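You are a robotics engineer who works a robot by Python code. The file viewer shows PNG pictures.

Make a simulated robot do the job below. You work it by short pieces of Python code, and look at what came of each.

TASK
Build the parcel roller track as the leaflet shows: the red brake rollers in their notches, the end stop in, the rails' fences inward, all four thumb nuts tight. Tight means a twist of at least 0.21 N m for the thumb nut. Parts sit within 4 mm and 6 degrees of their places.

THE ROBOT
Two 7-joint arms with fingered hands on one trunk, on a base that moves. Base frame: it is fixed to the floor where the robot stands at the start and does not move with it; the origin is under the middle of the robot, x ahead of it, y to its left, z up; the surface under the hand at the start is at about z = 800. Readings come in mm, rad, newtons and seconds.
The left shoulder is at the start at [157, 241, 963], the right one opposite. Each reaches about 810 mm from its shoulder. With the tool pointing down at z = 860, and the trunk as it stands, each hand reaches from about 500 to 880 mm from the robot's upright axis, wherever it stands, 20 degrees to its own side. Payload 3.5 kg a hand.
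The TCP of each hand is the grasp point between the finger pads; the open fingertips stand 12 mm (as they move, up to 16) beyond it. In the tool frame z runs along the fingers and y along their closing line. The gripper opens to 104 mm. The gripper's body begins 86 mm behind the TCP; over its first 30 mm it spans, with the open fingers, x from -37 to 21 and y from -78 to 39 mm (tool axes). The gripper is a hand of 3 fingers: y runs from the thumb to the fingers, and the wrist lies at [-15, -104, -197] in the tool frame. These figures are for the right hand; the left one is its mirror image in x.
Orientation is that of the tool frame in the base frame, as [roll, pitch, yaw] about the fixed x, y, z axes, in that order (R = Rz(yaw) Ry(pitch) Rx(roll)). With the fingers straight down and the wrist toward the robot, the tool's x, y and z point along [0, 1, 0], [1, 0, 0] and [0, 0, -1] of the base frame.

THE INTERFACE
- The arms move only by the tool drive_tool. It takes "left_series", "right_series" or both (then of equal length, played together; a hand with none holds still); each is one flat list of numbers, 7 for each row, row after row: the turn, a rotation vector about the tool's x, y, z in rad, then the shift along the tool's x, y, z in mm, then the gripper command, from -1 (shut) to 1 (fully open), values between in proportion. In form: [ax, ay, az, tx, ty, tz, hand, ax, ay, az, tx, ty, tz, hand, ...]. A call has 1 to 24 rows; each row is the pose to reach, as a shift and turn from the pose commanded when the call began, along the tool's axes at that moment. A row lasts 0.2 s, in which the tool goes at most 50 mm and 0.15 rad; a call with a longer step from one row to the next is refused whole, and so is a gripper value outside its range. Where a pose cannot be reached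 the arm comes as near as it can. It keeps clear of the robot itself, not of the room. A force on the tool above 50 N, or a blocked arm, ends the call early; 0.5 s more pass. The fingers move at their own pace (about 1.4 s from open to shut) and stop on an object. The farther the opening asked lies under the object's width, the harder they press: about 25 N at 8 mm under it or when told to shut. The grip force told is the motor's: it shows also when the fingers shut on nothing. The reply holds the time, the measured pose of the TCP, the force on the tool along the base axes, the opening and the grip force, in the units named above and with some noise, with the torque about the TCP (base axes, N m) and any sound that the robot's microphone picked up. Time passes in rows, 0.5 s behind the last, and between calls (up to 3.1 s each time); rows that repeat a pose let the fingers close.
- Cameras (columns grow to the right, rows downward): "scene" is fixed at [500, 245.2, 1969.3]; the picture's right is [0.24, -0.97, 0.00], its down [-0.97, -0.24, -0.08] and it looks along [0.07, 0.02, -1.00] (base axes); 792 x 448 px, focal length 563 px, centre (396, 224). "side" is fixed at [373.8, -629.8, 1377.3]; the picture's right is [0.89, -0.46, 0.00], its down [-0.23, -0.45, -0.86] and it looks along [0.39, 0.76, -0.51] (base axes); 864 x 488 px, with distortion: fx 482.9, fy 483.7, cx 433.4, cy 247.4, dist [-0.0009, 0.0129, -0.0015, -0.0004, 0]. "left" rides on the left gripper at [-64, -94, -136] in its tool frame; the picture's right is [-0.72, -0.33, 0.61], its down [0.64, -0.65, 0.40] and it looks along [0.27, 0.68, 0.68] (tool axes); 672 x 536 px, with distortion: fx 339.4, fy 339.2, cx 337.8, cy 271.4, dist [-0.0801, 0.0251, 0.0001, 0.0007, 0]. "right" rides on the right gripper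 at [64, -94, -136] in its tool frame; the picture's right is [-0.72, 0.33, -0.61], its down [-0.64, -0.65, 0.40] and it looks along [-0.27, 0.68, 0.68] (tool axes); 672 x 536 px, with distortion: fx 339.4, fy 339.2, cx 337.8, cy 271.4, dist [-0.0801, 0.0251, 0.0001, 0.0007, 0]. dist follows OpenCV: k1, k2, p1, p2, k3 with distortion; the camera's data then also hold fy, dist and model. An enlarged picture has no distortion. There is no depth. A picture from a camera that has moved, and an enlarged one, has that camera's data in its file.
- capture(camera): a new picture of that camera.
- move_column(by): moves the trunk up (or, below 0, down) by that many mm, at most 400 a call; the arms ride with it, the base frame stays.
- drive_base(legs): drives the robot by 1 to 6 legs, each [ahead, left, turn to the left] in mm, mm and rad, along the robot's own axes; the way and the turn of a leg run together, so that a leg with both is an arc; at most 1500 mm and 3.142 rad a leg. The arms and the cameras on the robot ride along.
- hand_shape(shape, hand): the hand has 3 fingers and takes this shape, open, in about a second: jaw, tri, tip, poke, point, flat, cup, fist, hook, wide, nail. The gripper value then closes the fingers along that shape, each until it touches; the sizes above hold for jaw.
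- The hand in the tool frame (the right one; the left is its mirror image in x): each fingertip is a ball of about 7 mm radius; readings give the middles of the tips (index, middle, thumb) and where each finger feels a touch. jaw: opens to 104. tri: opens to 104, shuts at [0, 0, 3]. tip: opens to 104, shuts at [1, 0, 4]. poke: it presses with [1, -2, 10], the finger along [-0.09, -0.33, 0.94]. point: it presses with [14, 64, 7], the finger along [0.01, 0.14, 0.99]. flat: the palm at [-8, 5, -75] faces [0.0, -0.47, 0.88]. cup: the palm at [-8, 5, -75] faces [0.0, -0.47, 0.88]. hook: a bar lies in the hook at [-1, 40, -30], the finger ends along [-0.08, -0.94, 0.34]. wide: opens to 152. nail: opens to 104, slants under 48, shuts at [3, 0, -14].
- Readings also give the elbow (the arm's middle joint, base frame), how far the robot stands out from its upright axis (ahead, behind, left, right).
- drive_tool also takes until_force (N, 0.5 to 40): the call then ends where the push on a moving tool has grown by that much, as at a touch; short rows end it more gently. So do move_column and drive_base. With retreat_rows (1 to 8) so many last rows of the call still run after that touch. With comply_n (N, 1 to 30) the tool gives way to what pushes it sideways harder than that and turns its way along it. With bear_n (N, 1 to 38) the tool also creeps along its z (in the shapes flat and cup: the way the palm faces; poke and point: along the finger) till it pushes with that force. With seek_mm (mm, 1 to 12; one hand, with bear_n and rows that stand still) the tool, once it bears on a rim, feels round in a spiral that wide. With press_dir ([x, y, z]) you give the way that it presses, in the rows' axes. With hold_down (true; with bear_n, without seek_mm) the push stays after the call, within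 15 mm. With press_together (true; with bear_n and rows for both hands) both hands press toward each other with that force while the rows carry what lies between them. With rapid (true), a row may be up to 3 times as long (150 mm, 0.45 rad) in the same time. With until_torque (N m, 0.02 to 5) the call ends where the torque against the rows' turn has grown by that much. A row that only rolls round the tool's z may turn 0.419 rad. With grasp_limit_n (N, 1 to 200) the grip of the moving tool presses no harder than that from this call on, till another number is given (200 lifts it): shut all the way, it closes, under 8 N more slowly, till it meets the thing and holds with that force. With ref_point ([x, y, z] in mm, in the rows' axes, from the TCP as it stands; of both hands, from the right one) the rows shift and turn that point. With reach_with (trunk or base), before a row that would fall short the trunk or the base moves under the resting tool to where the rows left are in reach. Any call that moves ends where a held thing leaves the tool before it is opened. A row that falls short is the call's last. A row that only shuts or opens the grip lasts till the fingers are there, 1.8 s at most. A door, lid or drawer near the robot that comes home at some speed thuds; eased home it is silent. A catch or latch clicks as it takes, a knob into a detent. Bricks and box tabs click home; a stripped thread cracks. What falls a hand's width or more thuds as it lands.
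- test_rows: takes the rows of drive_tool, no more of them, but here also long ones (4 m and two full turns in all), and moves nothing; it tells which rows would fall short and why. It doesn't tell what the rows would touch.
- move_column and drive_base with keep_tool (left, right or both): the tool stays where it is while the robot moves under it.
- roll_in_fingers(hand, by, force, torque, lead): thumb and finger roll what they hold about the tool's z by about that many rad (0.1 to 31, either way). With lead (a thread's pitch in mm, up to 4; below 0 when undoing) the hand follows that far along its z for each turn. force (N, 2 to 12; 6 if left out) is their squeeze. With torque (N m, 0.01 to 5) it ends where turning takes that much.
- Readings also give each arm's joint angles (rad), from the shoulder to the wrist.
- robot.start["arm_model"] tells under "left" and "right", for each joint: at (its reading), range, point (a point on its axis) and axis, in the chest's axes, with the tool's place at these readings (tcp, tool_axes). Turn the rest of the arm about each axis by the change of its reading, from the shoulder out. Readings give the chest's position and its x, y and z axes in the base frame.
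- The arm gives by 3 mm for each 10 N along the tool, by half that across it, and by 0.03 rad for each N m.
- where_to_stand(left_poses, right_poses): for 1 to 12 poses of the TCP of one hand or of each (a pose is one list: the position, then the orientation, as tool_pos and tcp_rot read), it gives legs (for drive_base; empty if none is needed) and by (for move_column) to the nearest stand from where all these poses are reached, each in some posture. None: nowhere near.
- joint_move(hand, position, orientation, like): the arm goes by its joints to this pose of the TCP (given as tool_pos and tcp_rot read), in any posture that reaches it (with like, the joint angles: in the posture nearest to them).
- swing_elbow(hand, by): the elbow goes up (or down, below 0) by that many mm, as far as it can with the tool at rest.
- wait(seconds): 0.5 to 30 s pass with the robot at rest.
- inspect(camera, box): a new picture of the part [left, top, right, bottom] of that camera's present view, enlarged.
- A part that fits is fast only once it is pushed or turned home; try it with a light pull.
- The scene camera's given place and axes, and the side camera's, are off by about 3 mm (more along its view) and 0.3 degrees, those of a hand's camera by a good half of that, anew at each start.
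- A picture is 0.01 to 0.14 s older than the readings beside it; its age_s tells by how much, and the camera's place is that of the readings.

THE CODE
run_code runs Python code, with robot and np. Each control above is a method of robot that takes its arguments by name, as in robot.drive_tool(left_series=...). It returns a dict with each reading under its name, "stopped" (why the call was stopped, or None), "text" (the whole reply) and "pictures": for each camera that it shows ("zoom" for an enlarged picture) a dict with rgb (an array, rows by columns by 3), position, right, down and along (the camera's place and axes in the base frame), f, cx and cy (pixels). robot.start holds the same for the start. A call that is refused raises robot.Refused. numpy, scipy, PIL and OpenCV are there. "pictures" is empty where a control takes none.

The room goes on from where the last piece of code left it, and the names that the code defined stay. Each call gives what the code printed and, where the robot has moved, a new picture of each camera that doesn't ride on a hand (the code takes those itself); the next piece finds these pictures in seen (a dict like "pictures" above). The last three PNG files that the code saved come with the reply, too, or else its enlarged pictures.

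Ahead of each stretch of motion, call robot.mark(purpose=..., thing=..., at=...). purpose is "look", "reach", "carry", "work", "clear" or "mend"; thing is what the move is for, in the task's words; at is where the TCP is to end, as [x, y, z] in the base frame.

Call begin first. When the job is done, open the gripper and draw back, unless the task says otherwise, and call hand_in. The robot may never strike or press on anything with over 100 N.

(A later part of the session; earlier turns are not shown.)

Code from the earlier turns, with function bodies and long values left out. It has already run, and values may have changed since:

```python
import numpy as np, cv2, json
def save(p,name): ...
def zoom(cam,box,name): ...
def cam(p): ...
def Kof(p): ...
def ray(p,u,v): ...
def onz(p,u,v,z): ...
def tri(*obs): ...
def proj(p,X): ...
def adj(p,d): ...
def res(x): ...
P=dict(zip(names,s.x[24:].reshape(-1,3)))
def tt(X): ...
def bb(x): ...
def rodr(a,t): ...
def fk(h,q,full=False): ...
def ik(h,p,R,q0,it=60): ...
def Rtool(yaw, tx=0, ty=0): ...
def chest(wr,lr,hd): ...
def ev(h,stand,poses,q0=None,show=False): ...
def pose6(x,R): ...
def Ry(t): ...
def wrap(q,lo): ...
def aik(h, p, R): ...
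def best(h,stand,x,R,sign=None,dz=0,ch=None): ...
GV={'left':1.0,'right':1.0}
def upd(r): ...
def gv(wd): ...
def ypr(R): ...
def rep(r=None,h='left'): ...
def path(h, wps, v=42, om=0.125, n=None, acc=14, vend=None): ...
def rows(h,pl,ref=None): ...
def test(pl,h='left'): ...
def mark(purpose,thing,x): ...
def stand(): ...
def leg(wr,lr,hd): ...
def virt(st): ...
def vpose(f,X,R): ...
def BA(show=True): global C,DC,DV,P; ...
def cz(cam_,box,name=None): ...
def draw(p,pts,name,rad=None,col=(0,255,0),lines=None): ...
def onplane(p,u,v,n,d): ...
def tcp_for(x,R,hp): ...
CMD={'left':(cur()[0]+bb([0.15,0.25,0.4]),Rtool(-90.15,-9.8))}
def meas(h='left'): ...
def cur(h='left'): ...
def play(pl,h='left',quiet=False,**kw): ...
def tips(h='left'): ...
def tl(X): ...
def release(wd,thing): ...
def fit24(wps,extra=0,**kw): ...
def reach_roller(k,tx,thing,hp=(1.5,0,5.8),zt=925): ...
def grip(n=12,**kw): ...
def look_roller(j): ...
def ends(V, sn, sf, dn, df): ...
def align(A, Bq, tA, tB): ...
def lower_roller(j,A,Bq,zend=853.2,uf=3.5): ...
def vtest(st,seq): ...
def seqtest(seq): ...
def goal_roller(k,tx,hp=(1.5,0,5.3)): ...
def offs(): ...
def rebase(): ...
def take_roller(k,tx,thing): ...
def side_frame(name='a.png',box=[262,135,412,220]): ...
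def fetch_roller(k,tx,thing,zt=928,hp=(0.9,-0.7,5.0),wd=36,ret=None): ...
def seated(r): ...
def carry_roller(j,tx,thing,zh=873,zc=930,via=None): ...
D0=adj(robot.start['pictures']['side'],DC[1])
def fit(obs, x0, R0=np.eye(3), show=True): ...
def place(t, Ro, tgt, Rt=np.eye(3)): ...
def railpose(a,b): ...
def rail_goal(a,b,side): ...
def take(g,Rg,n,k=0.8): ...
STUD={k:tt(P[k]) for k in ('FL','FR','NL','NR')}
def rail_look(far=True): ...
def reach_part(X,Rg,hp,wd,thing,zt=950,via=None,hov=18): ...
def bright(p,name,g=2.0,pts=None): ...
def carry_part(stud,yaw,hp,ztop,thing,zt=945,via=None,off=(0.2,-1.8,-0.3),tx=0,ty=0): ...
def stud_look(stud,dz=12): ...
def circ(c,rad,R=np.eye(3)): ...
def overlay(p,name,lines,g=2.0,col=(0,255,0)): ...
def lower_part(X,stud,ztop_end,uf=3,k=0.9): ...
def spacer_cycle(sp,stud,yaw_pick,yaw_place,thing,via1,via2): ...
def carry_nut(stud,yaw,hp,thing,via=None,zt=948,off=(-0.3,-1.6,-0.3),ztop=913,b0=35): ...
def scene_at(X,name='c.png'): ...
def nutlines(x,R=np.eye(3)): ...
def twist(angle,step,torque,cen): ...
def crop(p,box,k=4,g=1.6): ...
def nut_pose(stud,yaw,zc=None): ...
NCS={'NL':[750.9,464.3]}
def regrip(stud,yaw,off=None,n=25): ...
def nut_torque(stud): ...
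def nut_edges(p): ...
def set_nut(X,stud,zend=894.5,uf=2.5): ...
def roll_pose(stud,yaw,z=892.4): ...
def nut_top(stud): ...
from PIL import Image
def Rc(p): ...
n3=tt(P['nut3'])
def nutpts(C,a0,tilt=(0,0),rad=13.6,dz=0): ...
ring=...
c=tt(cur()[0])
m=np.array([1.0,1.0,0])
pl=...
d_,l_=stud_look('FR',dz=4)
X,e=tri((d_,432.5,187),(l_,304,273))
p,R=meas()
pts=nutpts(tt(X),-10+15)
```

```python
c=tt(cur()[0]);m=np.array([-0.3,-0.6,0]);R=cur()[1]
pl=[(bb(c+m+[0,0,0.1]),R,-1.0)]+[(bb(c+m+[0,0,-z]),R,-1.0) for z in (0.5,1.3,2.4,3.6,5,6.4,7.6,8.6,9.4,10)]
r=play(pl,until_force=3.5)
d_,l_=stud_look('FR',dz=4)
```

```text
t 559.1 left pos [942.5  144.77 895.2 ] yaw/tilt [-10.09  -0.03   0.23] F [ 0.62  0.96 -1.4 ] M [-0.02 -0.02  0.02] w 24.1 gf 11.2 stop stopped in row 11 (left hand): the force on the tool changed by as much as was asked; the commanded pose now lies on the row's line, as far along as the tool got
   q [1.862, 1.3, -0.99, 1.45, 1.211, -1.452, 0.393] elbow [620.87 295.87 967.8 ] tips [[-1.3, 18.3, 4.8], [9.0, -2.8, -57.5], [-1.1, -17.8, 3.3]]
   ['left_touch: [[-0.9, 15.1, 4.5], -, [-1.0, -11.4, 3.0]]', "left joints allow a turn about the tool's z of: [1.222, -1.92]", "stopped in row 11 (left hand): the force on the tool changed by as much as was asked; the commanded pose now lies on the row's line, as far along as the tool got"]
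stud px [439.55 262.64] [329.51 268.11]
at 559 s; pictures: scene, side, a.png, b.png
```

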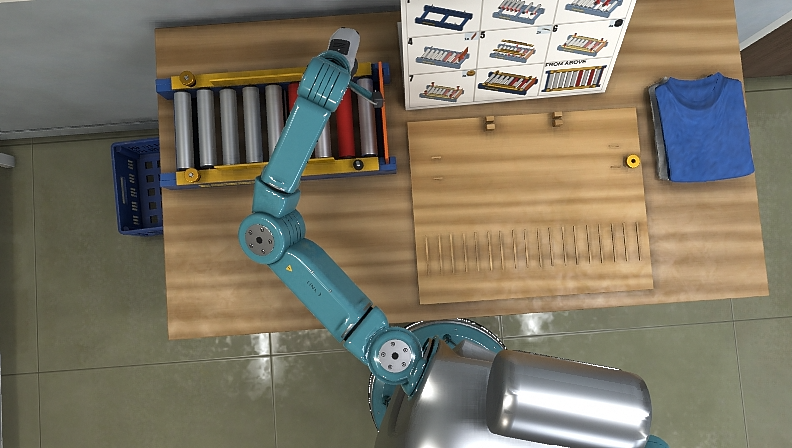

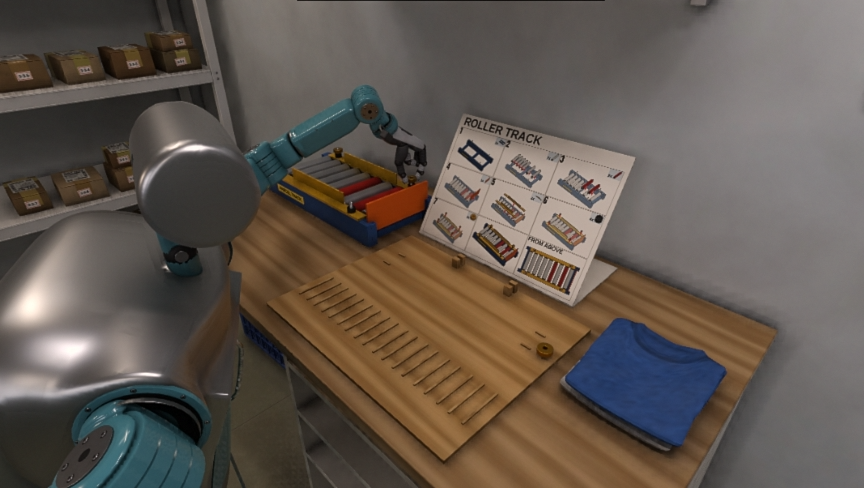

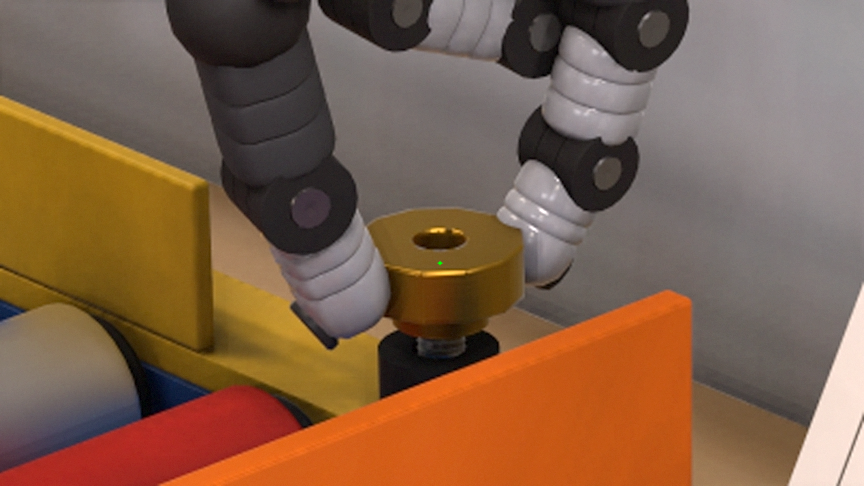

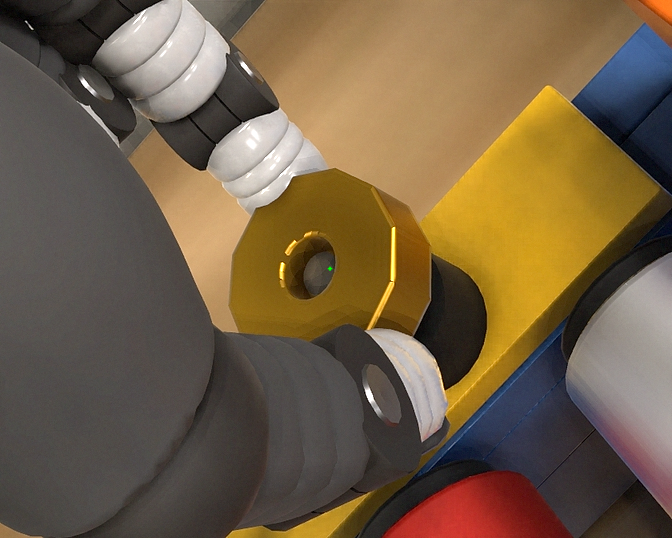

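```python
NCS['FR']=[943.0,142.7];NCS['NR']=[751.0,142.3]
c=tt(cur()[0]);R=cur()[1];g,_=roll_pose('FR',-10);print(g-c)
mark('work','third thumb nut',g)
m=(g-c)*np.array([0.7,0.55,1])
r=play([(bb(c),R,gv(34)),(bb(c+m*0.5),R,gv(34)),(bb(c+m),R,gv(34))])
e=tt(meas()[0])-g;print(e)
if np.linalg.norm(e[:2])<1.8:
    r=upd(robot.roll_in_fingers(hand='left',by=20,lead=1.25,force=9));rep(r);CMD['left']=None
d_,l_=stud_look('FR',dz=0)
```

```text
[ 1.05 -1.86 -2.8 ]
t 560.8 left pos [943.53 142.44 893.6 ] yaw/tilt [-10.09  -0.03   0.23] F [0.47 0.16 0.7 ] M [-0.01 -0.01  0.  ] w 34.6 gf 0.0 stop None
   q [1.855, 1.299, -0.991, 1.452, 1.21, -1.445, 0.398] elbow [623.77 293.79 967.9 ] tips [[-0.1, 24.5, 4.5], [9.4, -4.3, -47.4], [0.4, -24.1, 2.9]]
   ["left joints allow a turn about the tool's z of: [1.222, -1.92]"]
   meas-cmd [ 0.3 -1.3  1.2] [0. 0. 0.]
[-0.01 -0.47  1.2 ]
t 622.4 left pos [942.51 143.5  890.5 ] yaw/tilt [-10.09  -0.03   0.23] F [ 0.28  0.54 -0.5 ] M [ 0.03  0.   -0.01] w 32.7 gf 0.1 stop None
   q [1.845, 1.304, -0.993, 1.459, 1.211, -1.436, 0.401] elbow [625.21 297.95 969.6 ] tips [[-3.8, 23.1, 4.1], [8.4, -2.8, -51.2], [4.1, -23.3, 3.3]]
   ['left_mean force: [0.17, -0.05, -0.01]', 'right_mean force: [0.07, 0.11, -0.12]', 'fingers rolled: 19.722', 'strokes: 30']
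stud px [439.55 245.94] [305.64 272.78]
at 622 s; pictures: scene, side, a.png, b.png
```

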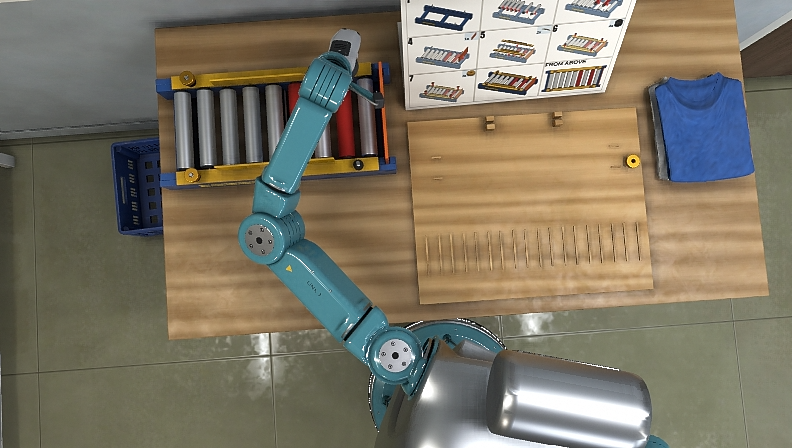

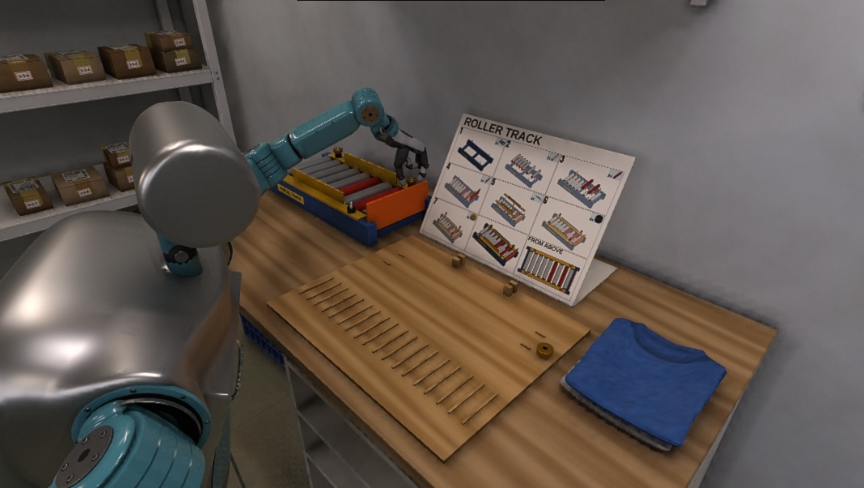

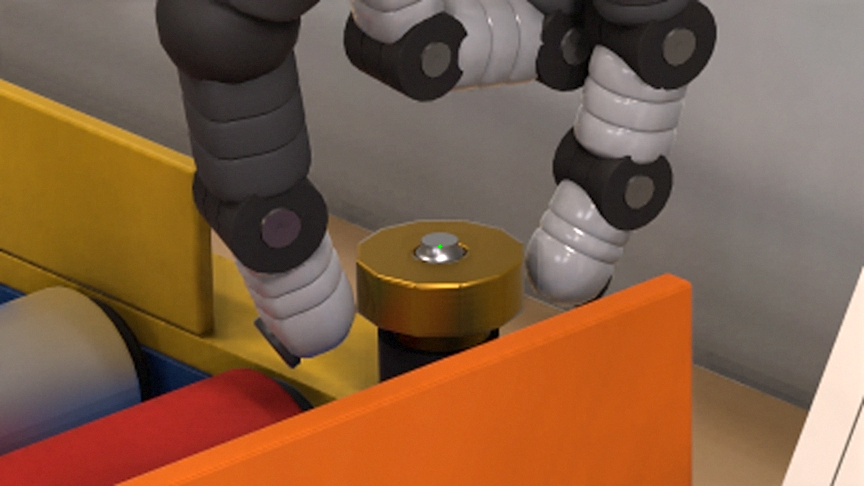

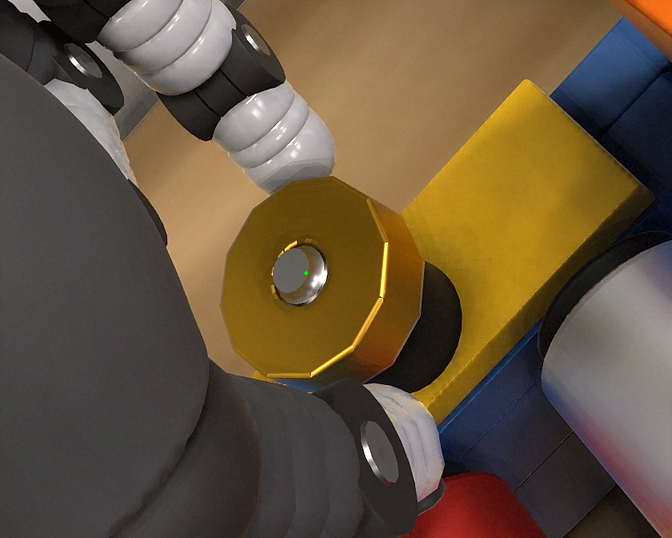

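```python
Image.open('a.png').crop((350,205,530,365)).resize((900,800),Image.BICUBIC).save('a.png')
print(proj(d_,P['FR'])[0]-proj(d_,P['FR']+[0,0,1])[0])
rebase();GV['left']=gv(33)
print(seqtest([([943,142.7,893],20,0),([943,142.7,891],35,0),([943,142.7,891],0,0),([943,142.7,891],-30,0),([943,142.7,891],-50,0),([943,142.7,891],-62,0)]))
```

```text
[0.11 5.73]
every row is in reach
at 622 s; pictures: scene, side, a.png
```

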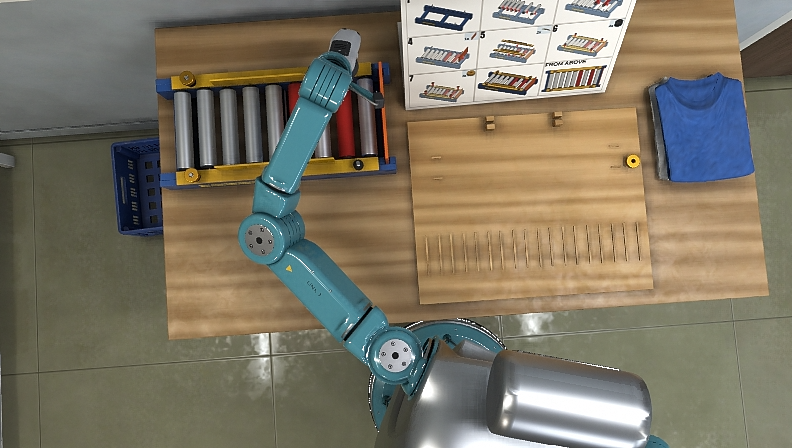

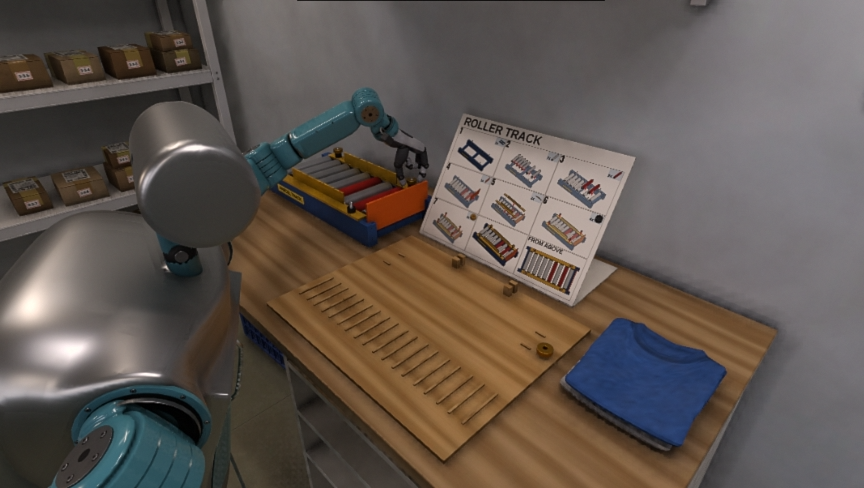

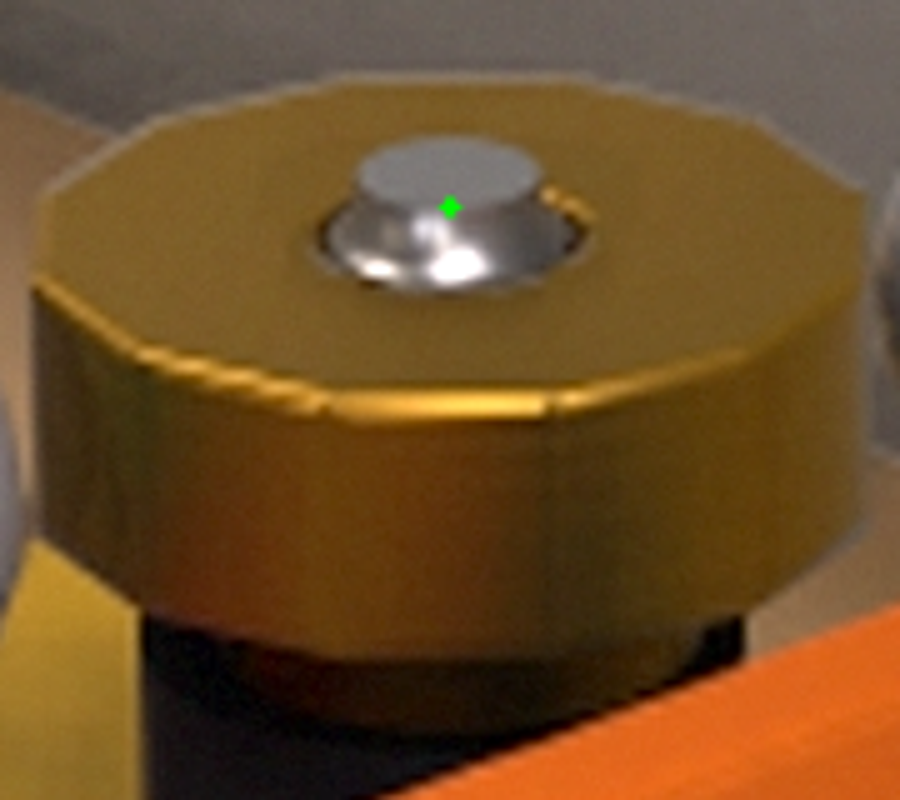

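```python
def regrip_tri(stud,yaw,thing):
    R=Rtool(yaw);g=tcp_for([*NCS[stud],890.8],R,np.array([0.1,0.0,-0.6]))
    pl=path('left',[(g+[0,0,4],R,gv(42))],v=30,om=0.14,acc=14,vend=7)
    mark('reach',thing,g);r=play(pl,quiet=True)
    r=upd(robot.hand_shape(shape='tri',hand='left'));GV['left']=1.0
    d,dR=offs();print('offs',d);g2=g-0.6*d
    pl=path('left',[(g2,R,gv(40))],v=10,acc=6,vend=2);pl+=[(pl[-1][0],pl[-1][1],-1.0)]
    r=play(pl,grasp_limit_n=200);nut_torque(stud);return g2,r
g2,r=regrip_tri('FR',30,'third thumb nut')
F=tt(r['left_ft_force']);tc=r.get('left_touch',[])
if np.linalg.norm(F)<6 and len(tc)==3 and all(isinstance(x,(list,tuple)) for x in tc):
    mark('work','third thumb nut',g2)
    m0=tt(r['left_wrist_torque'])[2]
    r=twist(1.54,0.07,float(0.33-np.clip(m0,0,0.06)),cur()[0].copy());nut_torque('FR')
    for k in range(2):
        r=upd(robot.wait(seconds=0.5));nut_torque('FR')
d_,l_=stud_look('FR',dz=0)
```

```text
offs [ 0.69 -1.5  -0.2 ]
t 630.8 left pos [943.11 140.48 888.3 ] yaw/tilt [30.13  0.03 -0.17] F [ 3.06 -1.93 -0.1 ] M [ 0.01 -0.04  0.04] w 19.9 gf 24.9 stop None
   q [1.874, 1.154, -1.023, 1.482, 0.846, -1.792, 1.103] elbow [647.95 262.73 964.2 ] tips [[-8.7, 16.3, 4.4], [8.3, 18.6, 3.7], [-1.1, -16.9, 2.0]]
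   ['left_touch: [[-6.1, 13.0, 3.9], [6.9, 13.1, 4.2], [0.0, -13.1, 2.1]]', "left joints allow a turn about the tool's z of: [1.92, -1.222]"]
   meas-cmd [ 0.48 -3.04 -2.02] [-0.17 -0.06  0.13]
torque about stud 0.047 tcp off [ 0.11 -2.22]
t 634.9 left pos [942.86 142.97 889.4 ] yaw/tilt [-4.76  0.15 -0.11] F [-0.71  1.07  0.7 ] M [ 0.04 -0.    0.3 ] w 18.5 gf 24.7 stop stopped in row 10 (left hand): the torque grew by the amount asked; the commanded pose is now the measured one
   q [1.871, 1.302, -1.014, 1.48, 1.168, -1.468, 0.51] elbow [624.01 298.44 966.4 ] tips [[-9.8, 16.0, 3.4], [9.3, 16.6, 4.0], [-1.1, -16.9, 2.0]]
   ['left_touch: [[-7.2, 11.9, 4.7], [6.7, 12.8, 4.7], [-0.9, -12.8, 1.8]]', "left joints allow a turn about the tool's z of: [1.222, -1.92]", 'stopped in row 10 (left hand): the torque grew by the amount asked; the commanded pose is now the measured one']
torque about stud 0.3 tcp off [-0.14  0.27]
torque about stud 0.27 tcp off [-0.17  0.18]
torque about stud 0.31 tcp off [-0.14  0.27]
stud px [439.55 245.94] [302.57 266.63]
at 636 s; pictures: scene, side, a.png, b.png
```

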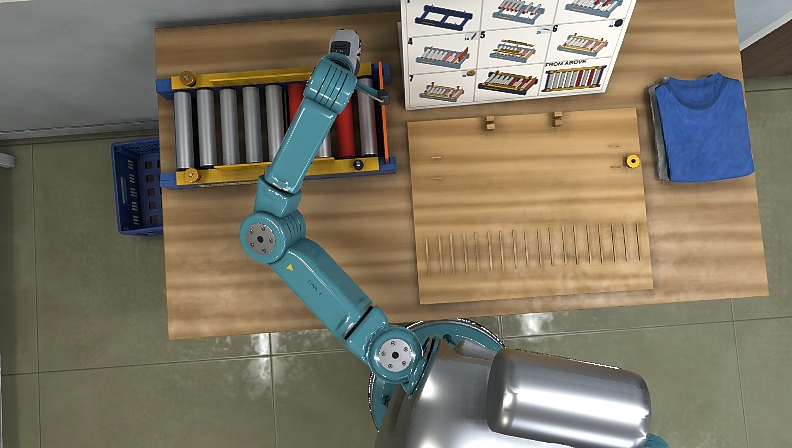

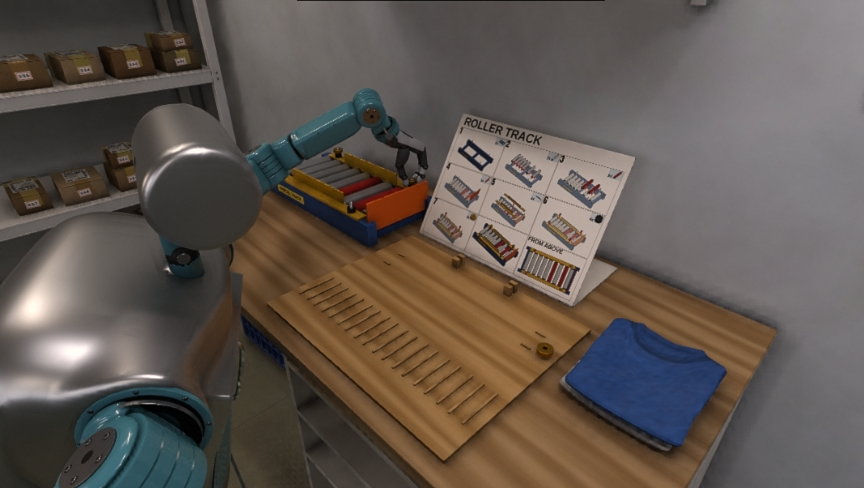

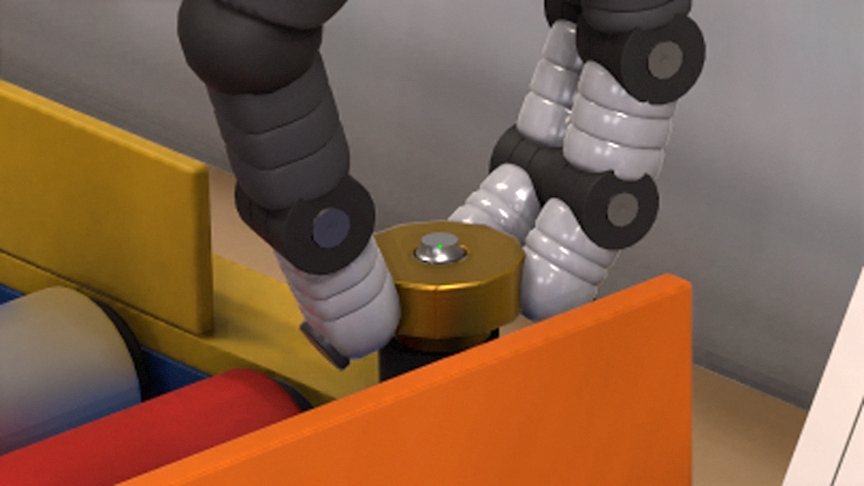

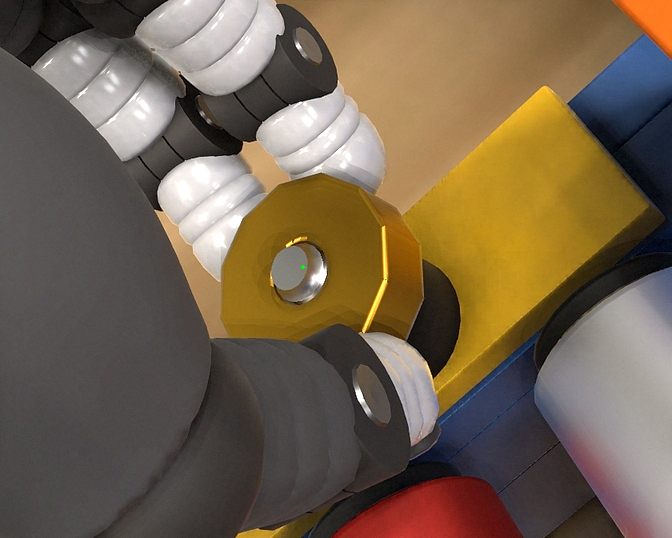

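```python
p,R=meas();CMD['left']=(p,R)
mark('clear','third thumb nut',[900,135,955])
r=play([(p,R,gv(44))],quiet=True)
pl=path('left',[([943,143,955],None,None,25),([900,135,958],Rtool(-10),gv(70))],v=35,acc=10,vend=10)
r=play(pl,quiet=True)
r=upd(robot.hand_shape(shape='tip',hand='left'));GV['left']=1.0;rebase()
Rg=Rtool(-20)
g=tcp_for([n3[0]+0.6,n3[1],821.0],Rg,np.array([0,0.3,0.3]))
wps=[([790,70,955],Rtool(-14),gv(70),90),(g+[0,30,95],Rg,gv(40),55),(g+[0,0,20],Rg)]
pl=fit24(wps,vend=7);t=robot.test_rows(left_series=rows('left',pl[:24]))['text'];print(len(pl),t[:200],g)
if t.startswith('every'):
    mark('reach','fourth thumb nut',g);r=play(pl)
    l=cz('left',[250,230,450,390]);bright(l,'a.png',1.8,[P['nut3']])
    u,v=proj(D0,P['nut3']+[0,0,12])[0];d=cz('side',[u-45,v-25,u+45,v+25]);bright(d,'b.png',1.8,[P['nut3']])
    print(proj(l,P['nut3']),proj(d,P['nut3']))
```

```text
21 every row is in reach
left fingertips at the last pose, as now bent (base frame): [[877.0, -179.0, 839.0], [815.0, -167.0, 889.0], [758.0, -174.0, 841.0]] [ 726.7  -418.12  821.3 ]
t 645.4 left pos [ 725.56 -417.55  842.5 ] yaw/tilt [-20.17   0.03   0.06] F [-1.23 -0.24  0.1 ] M [-0.01 -0.04  0.  ] w 38.6 gf 0.0 stop None
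   q [2.119, -0.077, -1.531, 1.079, 1.068, -1.494, 1.306] elbow [ 631.42  -90.81 1009.5 ] tips [[0.5, 27.0, 4.1], [9.6, -4.7, -47.0], [0.2, -28.4, 2.7]]
   ["left joints allow a turn about the tool's z of: [1.571, -0.524]"]
   meas-cmd [-1.14  0.57  1.2 ] [ 0.07  0.01 -0.17]
[[410.75 384.2 ]] [[432.3  296.88]]
at 645 s; pictures: scene, side, a.png, b.png
```

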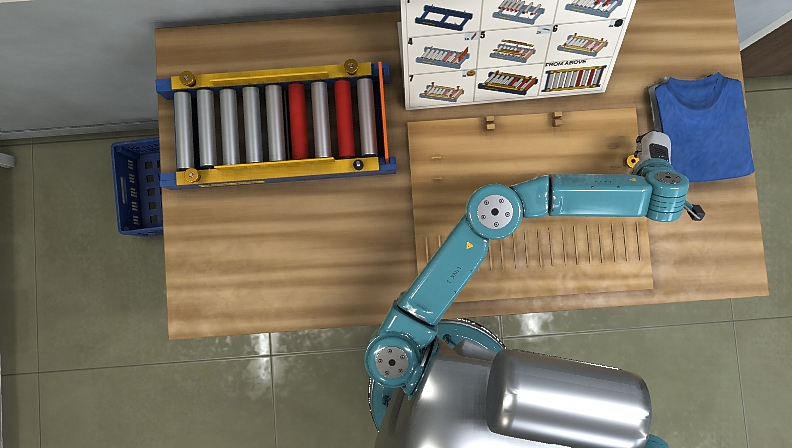

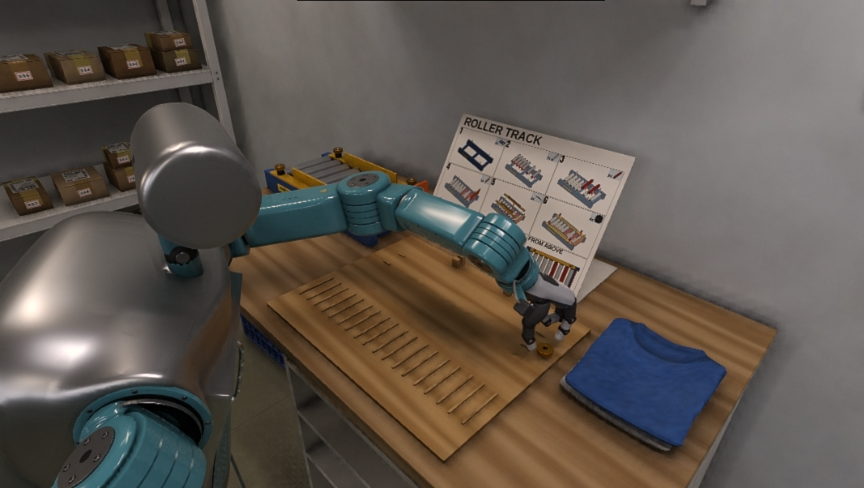

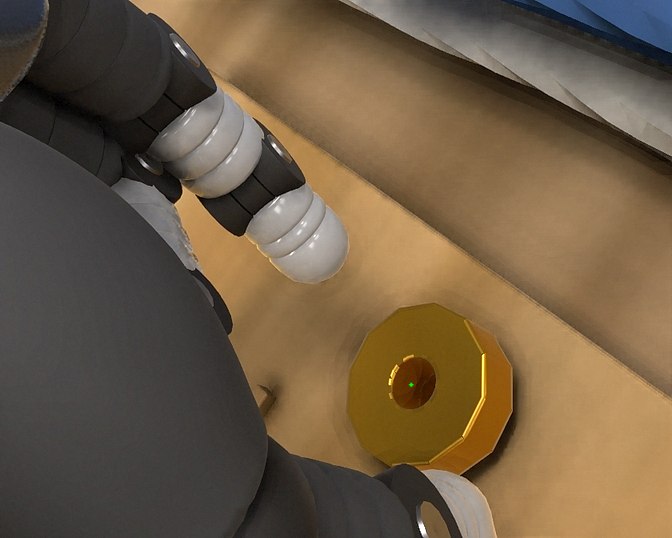

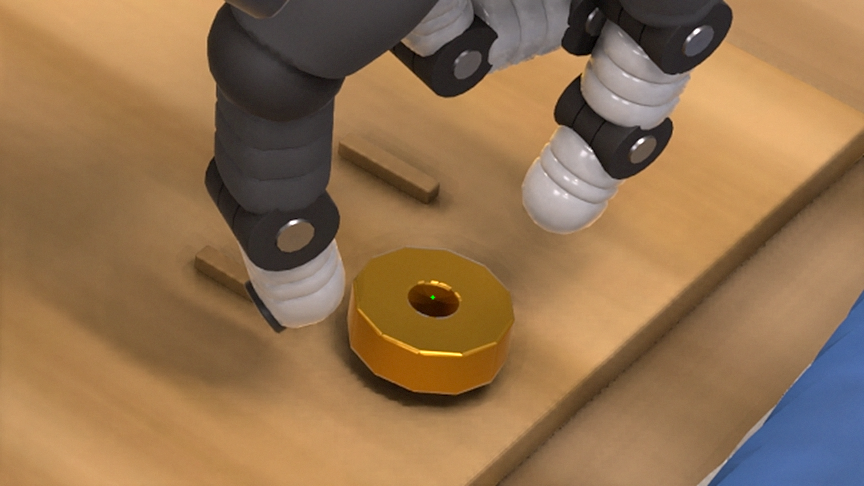

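```python
g=tcp_for([726.4,-418.6,821.0],Rg,np.array([0,0.3,0.3]))
r=take(g,Rg,11,k=0.5)
l=cz('left',[290,265,430,405]);bright(l,'c.png',1.8)
tc=r.get('left_touch');print(tc)
if 19<r['left_grip_width']<27 and tc and abs(tc[0][0])<3 and abs(tc[2][0])<3:
    hpn=np.array([(tc[0][0]+tc[2][0])/4,(tc[0][1]+tc[2][1])/2-0.8,0.0]);print(hpn)
    r=carry_nut('NR',-15,hpn,'fourth thumb nut',via=None,off=(0.6,0.9,-0.6),b0=70,zt=950)
    d_,l_=stud_look('NR');s_=scene_at(P['NR']+[0,0,18])
```

```text
t 648.1 left pos [ 726.11 -418.14  819.5 ] yaw/tilt [-20.17   0.03   0.06] F [ 0.12  0.7  -0.8 ] M [ 0.02  0.   -0.01] w 20.0 gf 11.3 stop None
   q [2.082, -0.075, -1.546, 1.091, 1.04, -1.473, 1.328] elbow [631.29 -87.93 994.9 ] tips [[-0.1, 17.2, 2.7], [9.2, -3.6, -52.6], [-0.1, -19.0, 2.8]]
   ['left_mean force: [0.17, -0.03, 0.21]', 'left_touch: [[-0.7, 12.9, 4.4], -, [0.4, -14.0, 3.6]]', 'right_mean force: [0.18, 0.21, -0.04]', "left joints allow a turn about the tool's z of: [1.571, -0.524]"]
   meas-cmd [-0.58  0.64 -1.2 ] [ 0.1   0.02 -0.26]
[[-0.7, 12.9, 4.4], None, [0.4, -14.0, 3.6]]
[-0.07 -1.35  0.  ]
t 653.4 left pos [749.62 141.29 915.3 ] yaw/tilt [-15.24   0.26  -0.06] F [-0.42  0.98 -0.6 ] M [-0.01 -0.03  0.  ] w 20.0 gf 11.4 stop None
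   q [2.307, 1.744, -1.262, 2.217, 1.499, -1.623, 0.668] elbow [518.58 374.46 960.8 ] tips [[-0.1, 17.2, 2.7], [8.1, -3.4, -58.8], [0.5, -19.6, 3.7]]
   ['left_touch: [[-0.5, 13.2, 4.1], -, [1.2, -13.5, 2.5]]', "left joints allow a turn about the tool's z of: [2.094, -0.524]"]
   meas-cmd [-2.08  0.33  1.7 ] [ 0.01  0.27 -0.24]
stud px [447.61 317.93] [391.38 317.99]
at 653 s; pictures: scene, side, a.png, b.png, c.png
```

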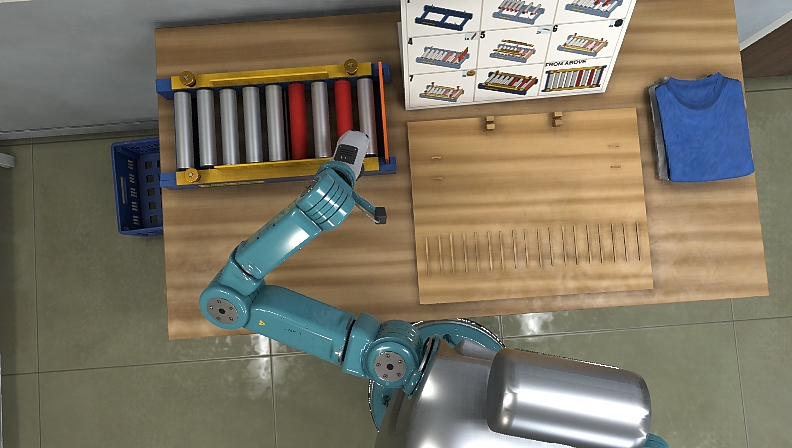

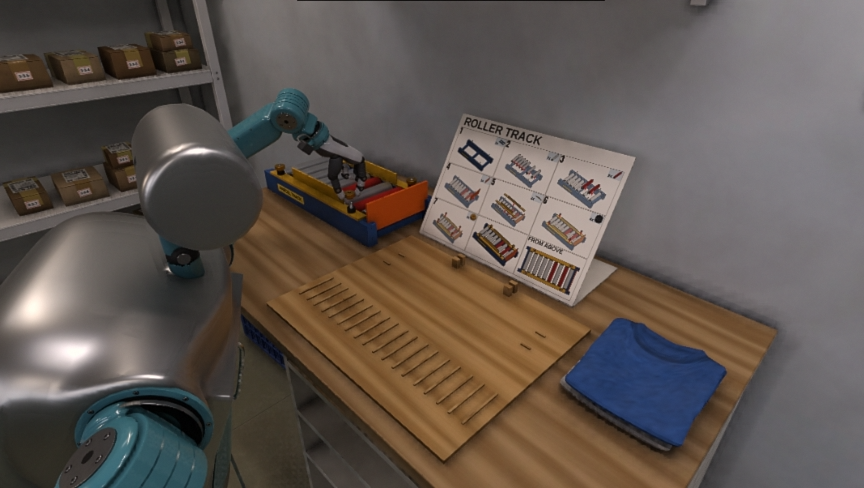

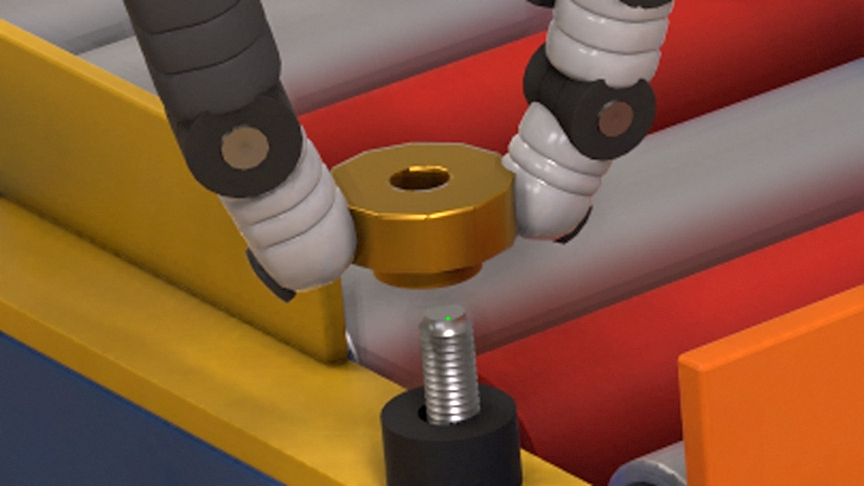

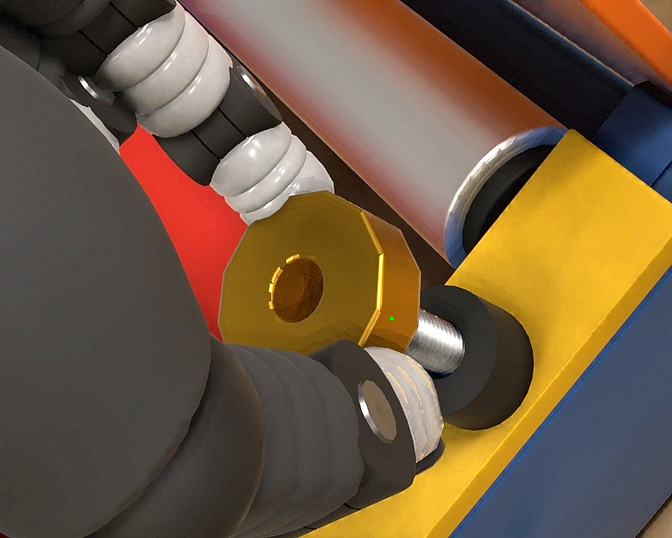

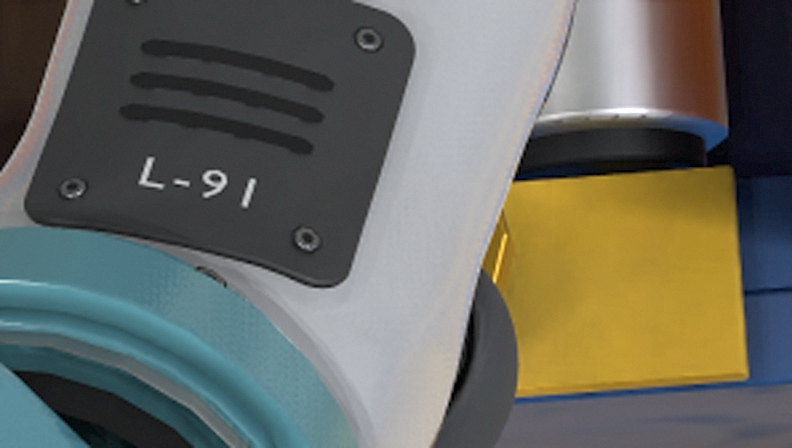

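```python
X,e=tri((d_,419,178),(l_,296,289));print(tt(X),e)
for z in (915,915.7,916.4): print(z,tt(onz(d_,419,178,z)),tt(onz(l_,296,289,z)))
print('stud tip side',tt(onz(d_,443,312,893)))
p,R=meas();print('in hand',R.T@(X-p))
ring=[bb([*(STUD['NR'][:2]+4*np.array([np.cos(a),np.sin(a)])),z]) for a in np.arange(0,6.28,0.4) for z in (877.4,886)]
bright(l_,'a.png',2.2,ring+list(nutpts(tt(X),0)));bright(d_,'b.png',1.8,ring+list(nutpts(tt(X),0)))
Image.open('a.png').crop((210,180,540,440)).resize((990,780),Image.BICUBIC).save('a.png')
Image.open('b.png').crop((310,130,560,450)).resize((750,960),Image.BICUBIC).save('b.png')
```

```text
[749.83 143.86 914.97] [0.44, 0.44]
915 [749.14 143.47 915.  ] [750.35 143.82 915.  ]
915.7 [748.25 142.17 915.7 ] [749.8  143.62 915.7 ]
916.4 [747.37 140.88 916.4 ] [749.25 143.42 916.4 ]
stud tip side [750.96 143.15 893.  ]
in hand [ 2.54 -0.48  0.33]
at 653 s; pictures: a.png, b.png
```

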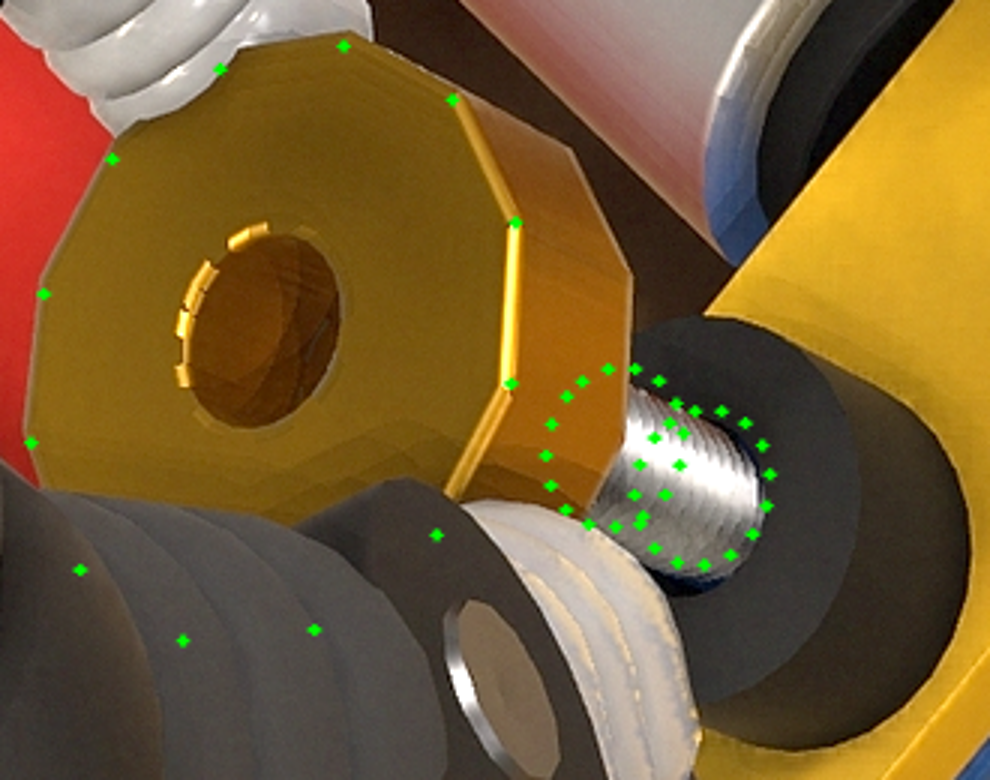

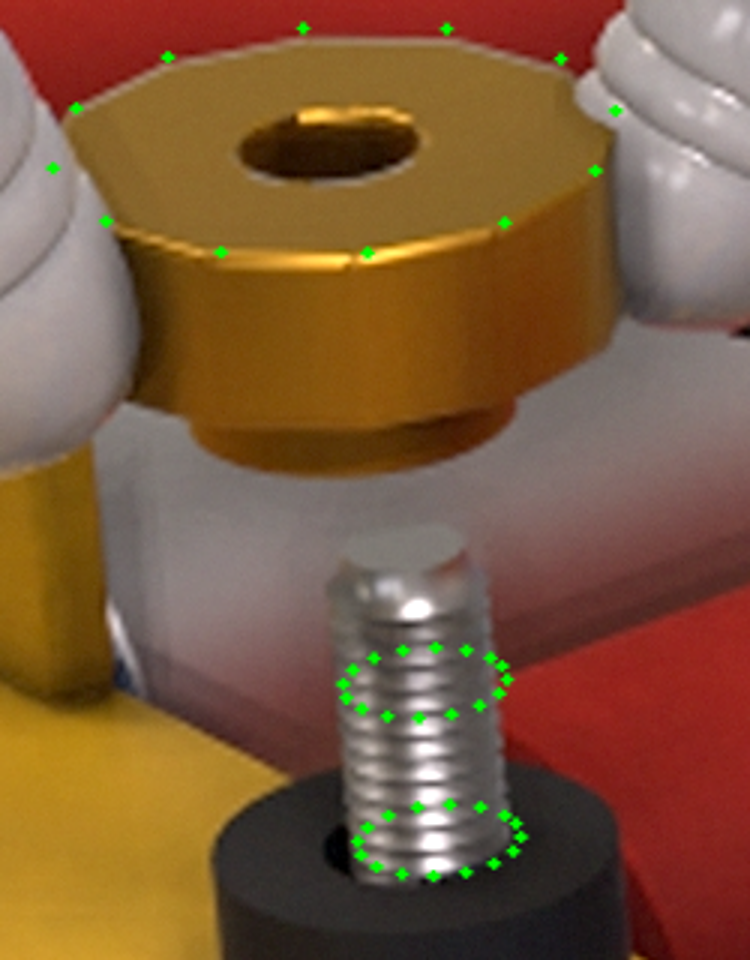

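```python
NCS['NR']=[750.8,142.6]
c=tt(cur()[0]);m=np.array([0.8,-0.6,0]);dz=915.2-895.0
pl=path('left',[(c+m+[0,0,-2.5],None),(c+m+[0,0,-dz],None)],v=1.8,acc=1.0,vend=0.4)
r=play(pl,until_force=3.0)
d_,l_=stud_look('NR',dz=4)
```

```text
t 656.2 left pos [750.75 139.88 895.  ] yaw/tilt [-15.07   0.15  -0.17] F [1.58 0.02 1.8 ] M [-0.02 -0.06  0.03] w 19.8 gf 11.0 stop None
   q [2.271, 1.78, -1.3, 2.25, 1.468, -1.553, 0.674] elbow [504.89 377.27 955.4 ] tips [[-0.5, 17.6, 4.0], [8.1, -3.4, -58.8], [0.5, -19.6, 3.7]]
   ['left_touch: [[-0.4, 13.3, 3.9], -, [0.4, -12.0, 2.5]]', "left joints allow a turn about the tool's z of: [2.094, -0.698]"]
   meas-cmd [-1.76 -0.49  1.6 ] [-0.13  0.19 -0.07]
stud px [447.61 270.53] [303.56 295.45]
at 656 s; pictures: scene, side, a.png, b.png
```

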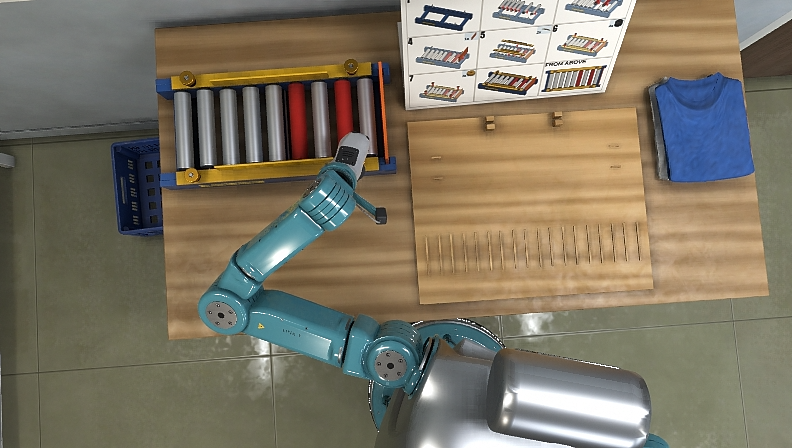

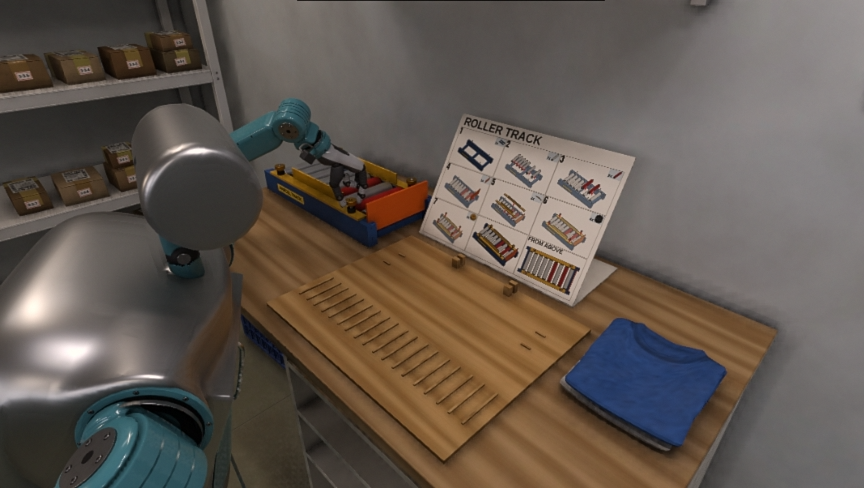

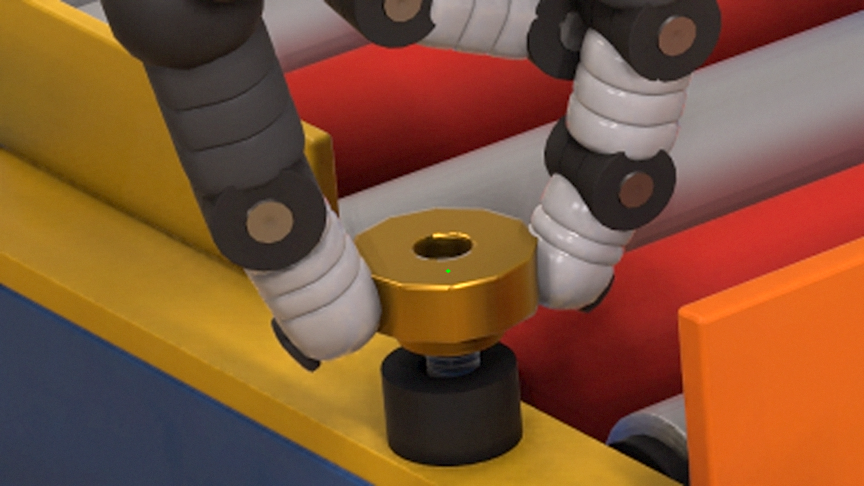

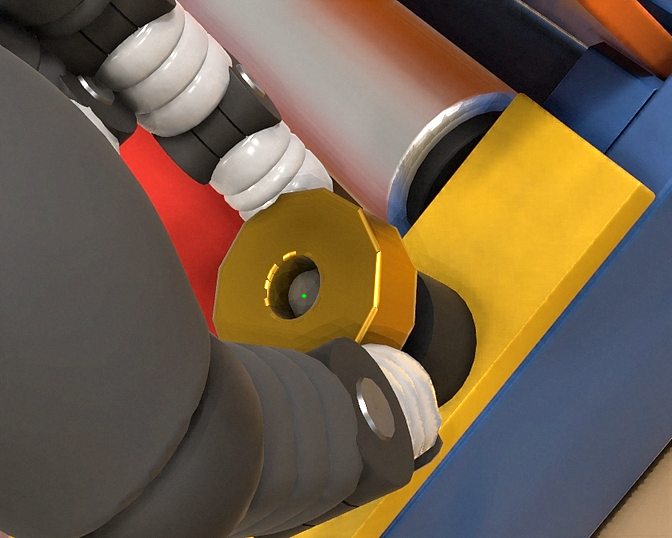

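```python
c=tt(cur()[0]);R=cur()[1];g,_=roll_pose('NR',-15,z=892.8);mm=g-tt(meas()[0]);print(mm)
mark('work','fourth thumb nut',g)
m=mm*np.array([0.7,0.65,1])
r=play([(bb(c),R,gv(34)),(bb(c+m*0.5),R,gv(34)),(bb(c+m),R,gv(34))])
e=tt(meas()[0])-g;print(e)
if np.linalg.norm(e[:2])<1.8:
    r=upd(robot.roll_in_fingers(hand='left',by=19.5,lead=1.25,force=9));rep(r);CMD['left']=None
d_,l_=stud_look('NR',dz=0)
```

```text
[ 0.61  2.88 -2.2 ]
t 657.9 left pos [750.47 142.28 892.4 ] yaw/tilt [-15.13   0.38  -0.11] F [-0.83  0.69  0.1 ] M [-0.03 -0.01  0.01] w 31.6 gf 0.1 stop None
   q [2.265, 1.791, -1.306, 2.253, 1.464, -1.545, 0.67] elbow [505.15 379.39 957.  ] tips [[0.5, 23.2, 4.0], [9.2, -3.6, -46.8], [-0.5, -24.6, 2.6]]
   ["left joints allow a turn about the tool's z of: [2.094, -0.698]"]
   meas-cmd [-2.47  0.04  1.2 ] [-0.01  0.39 -0.13]
[-0.89 -0.48 -0.4 ]
t 719.5 left pos [750.84 142.47 887.3 ] yaw/tilt [-15.13   0.26  -0.11] F [-0.41  0.03 -0.2 ] M [-0.02 -0.02  0.01] w 30.7 gf 0.0 stop None
   q [2.283, 1.794, -1.319, 2.258, 1.463, -1.545, 0.67] elbow [504.76 379.83 952.1 ] tips [[-2.3, 21.5, 4.4], [7.9, -2.7, -51.3], [2.3, -23.8, 3.2]]
   ['left_mean force: [1.98, 0.24, 0.27]', 'right_mean force: [-0.06, 0.13, -0.22]', 'fingers rolled: 19.391', 'strokes: 30']
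stud px [447.61 239.13] [286.38 269.26]
at 720 s; pictures: scene, side, a.png, b.png
```

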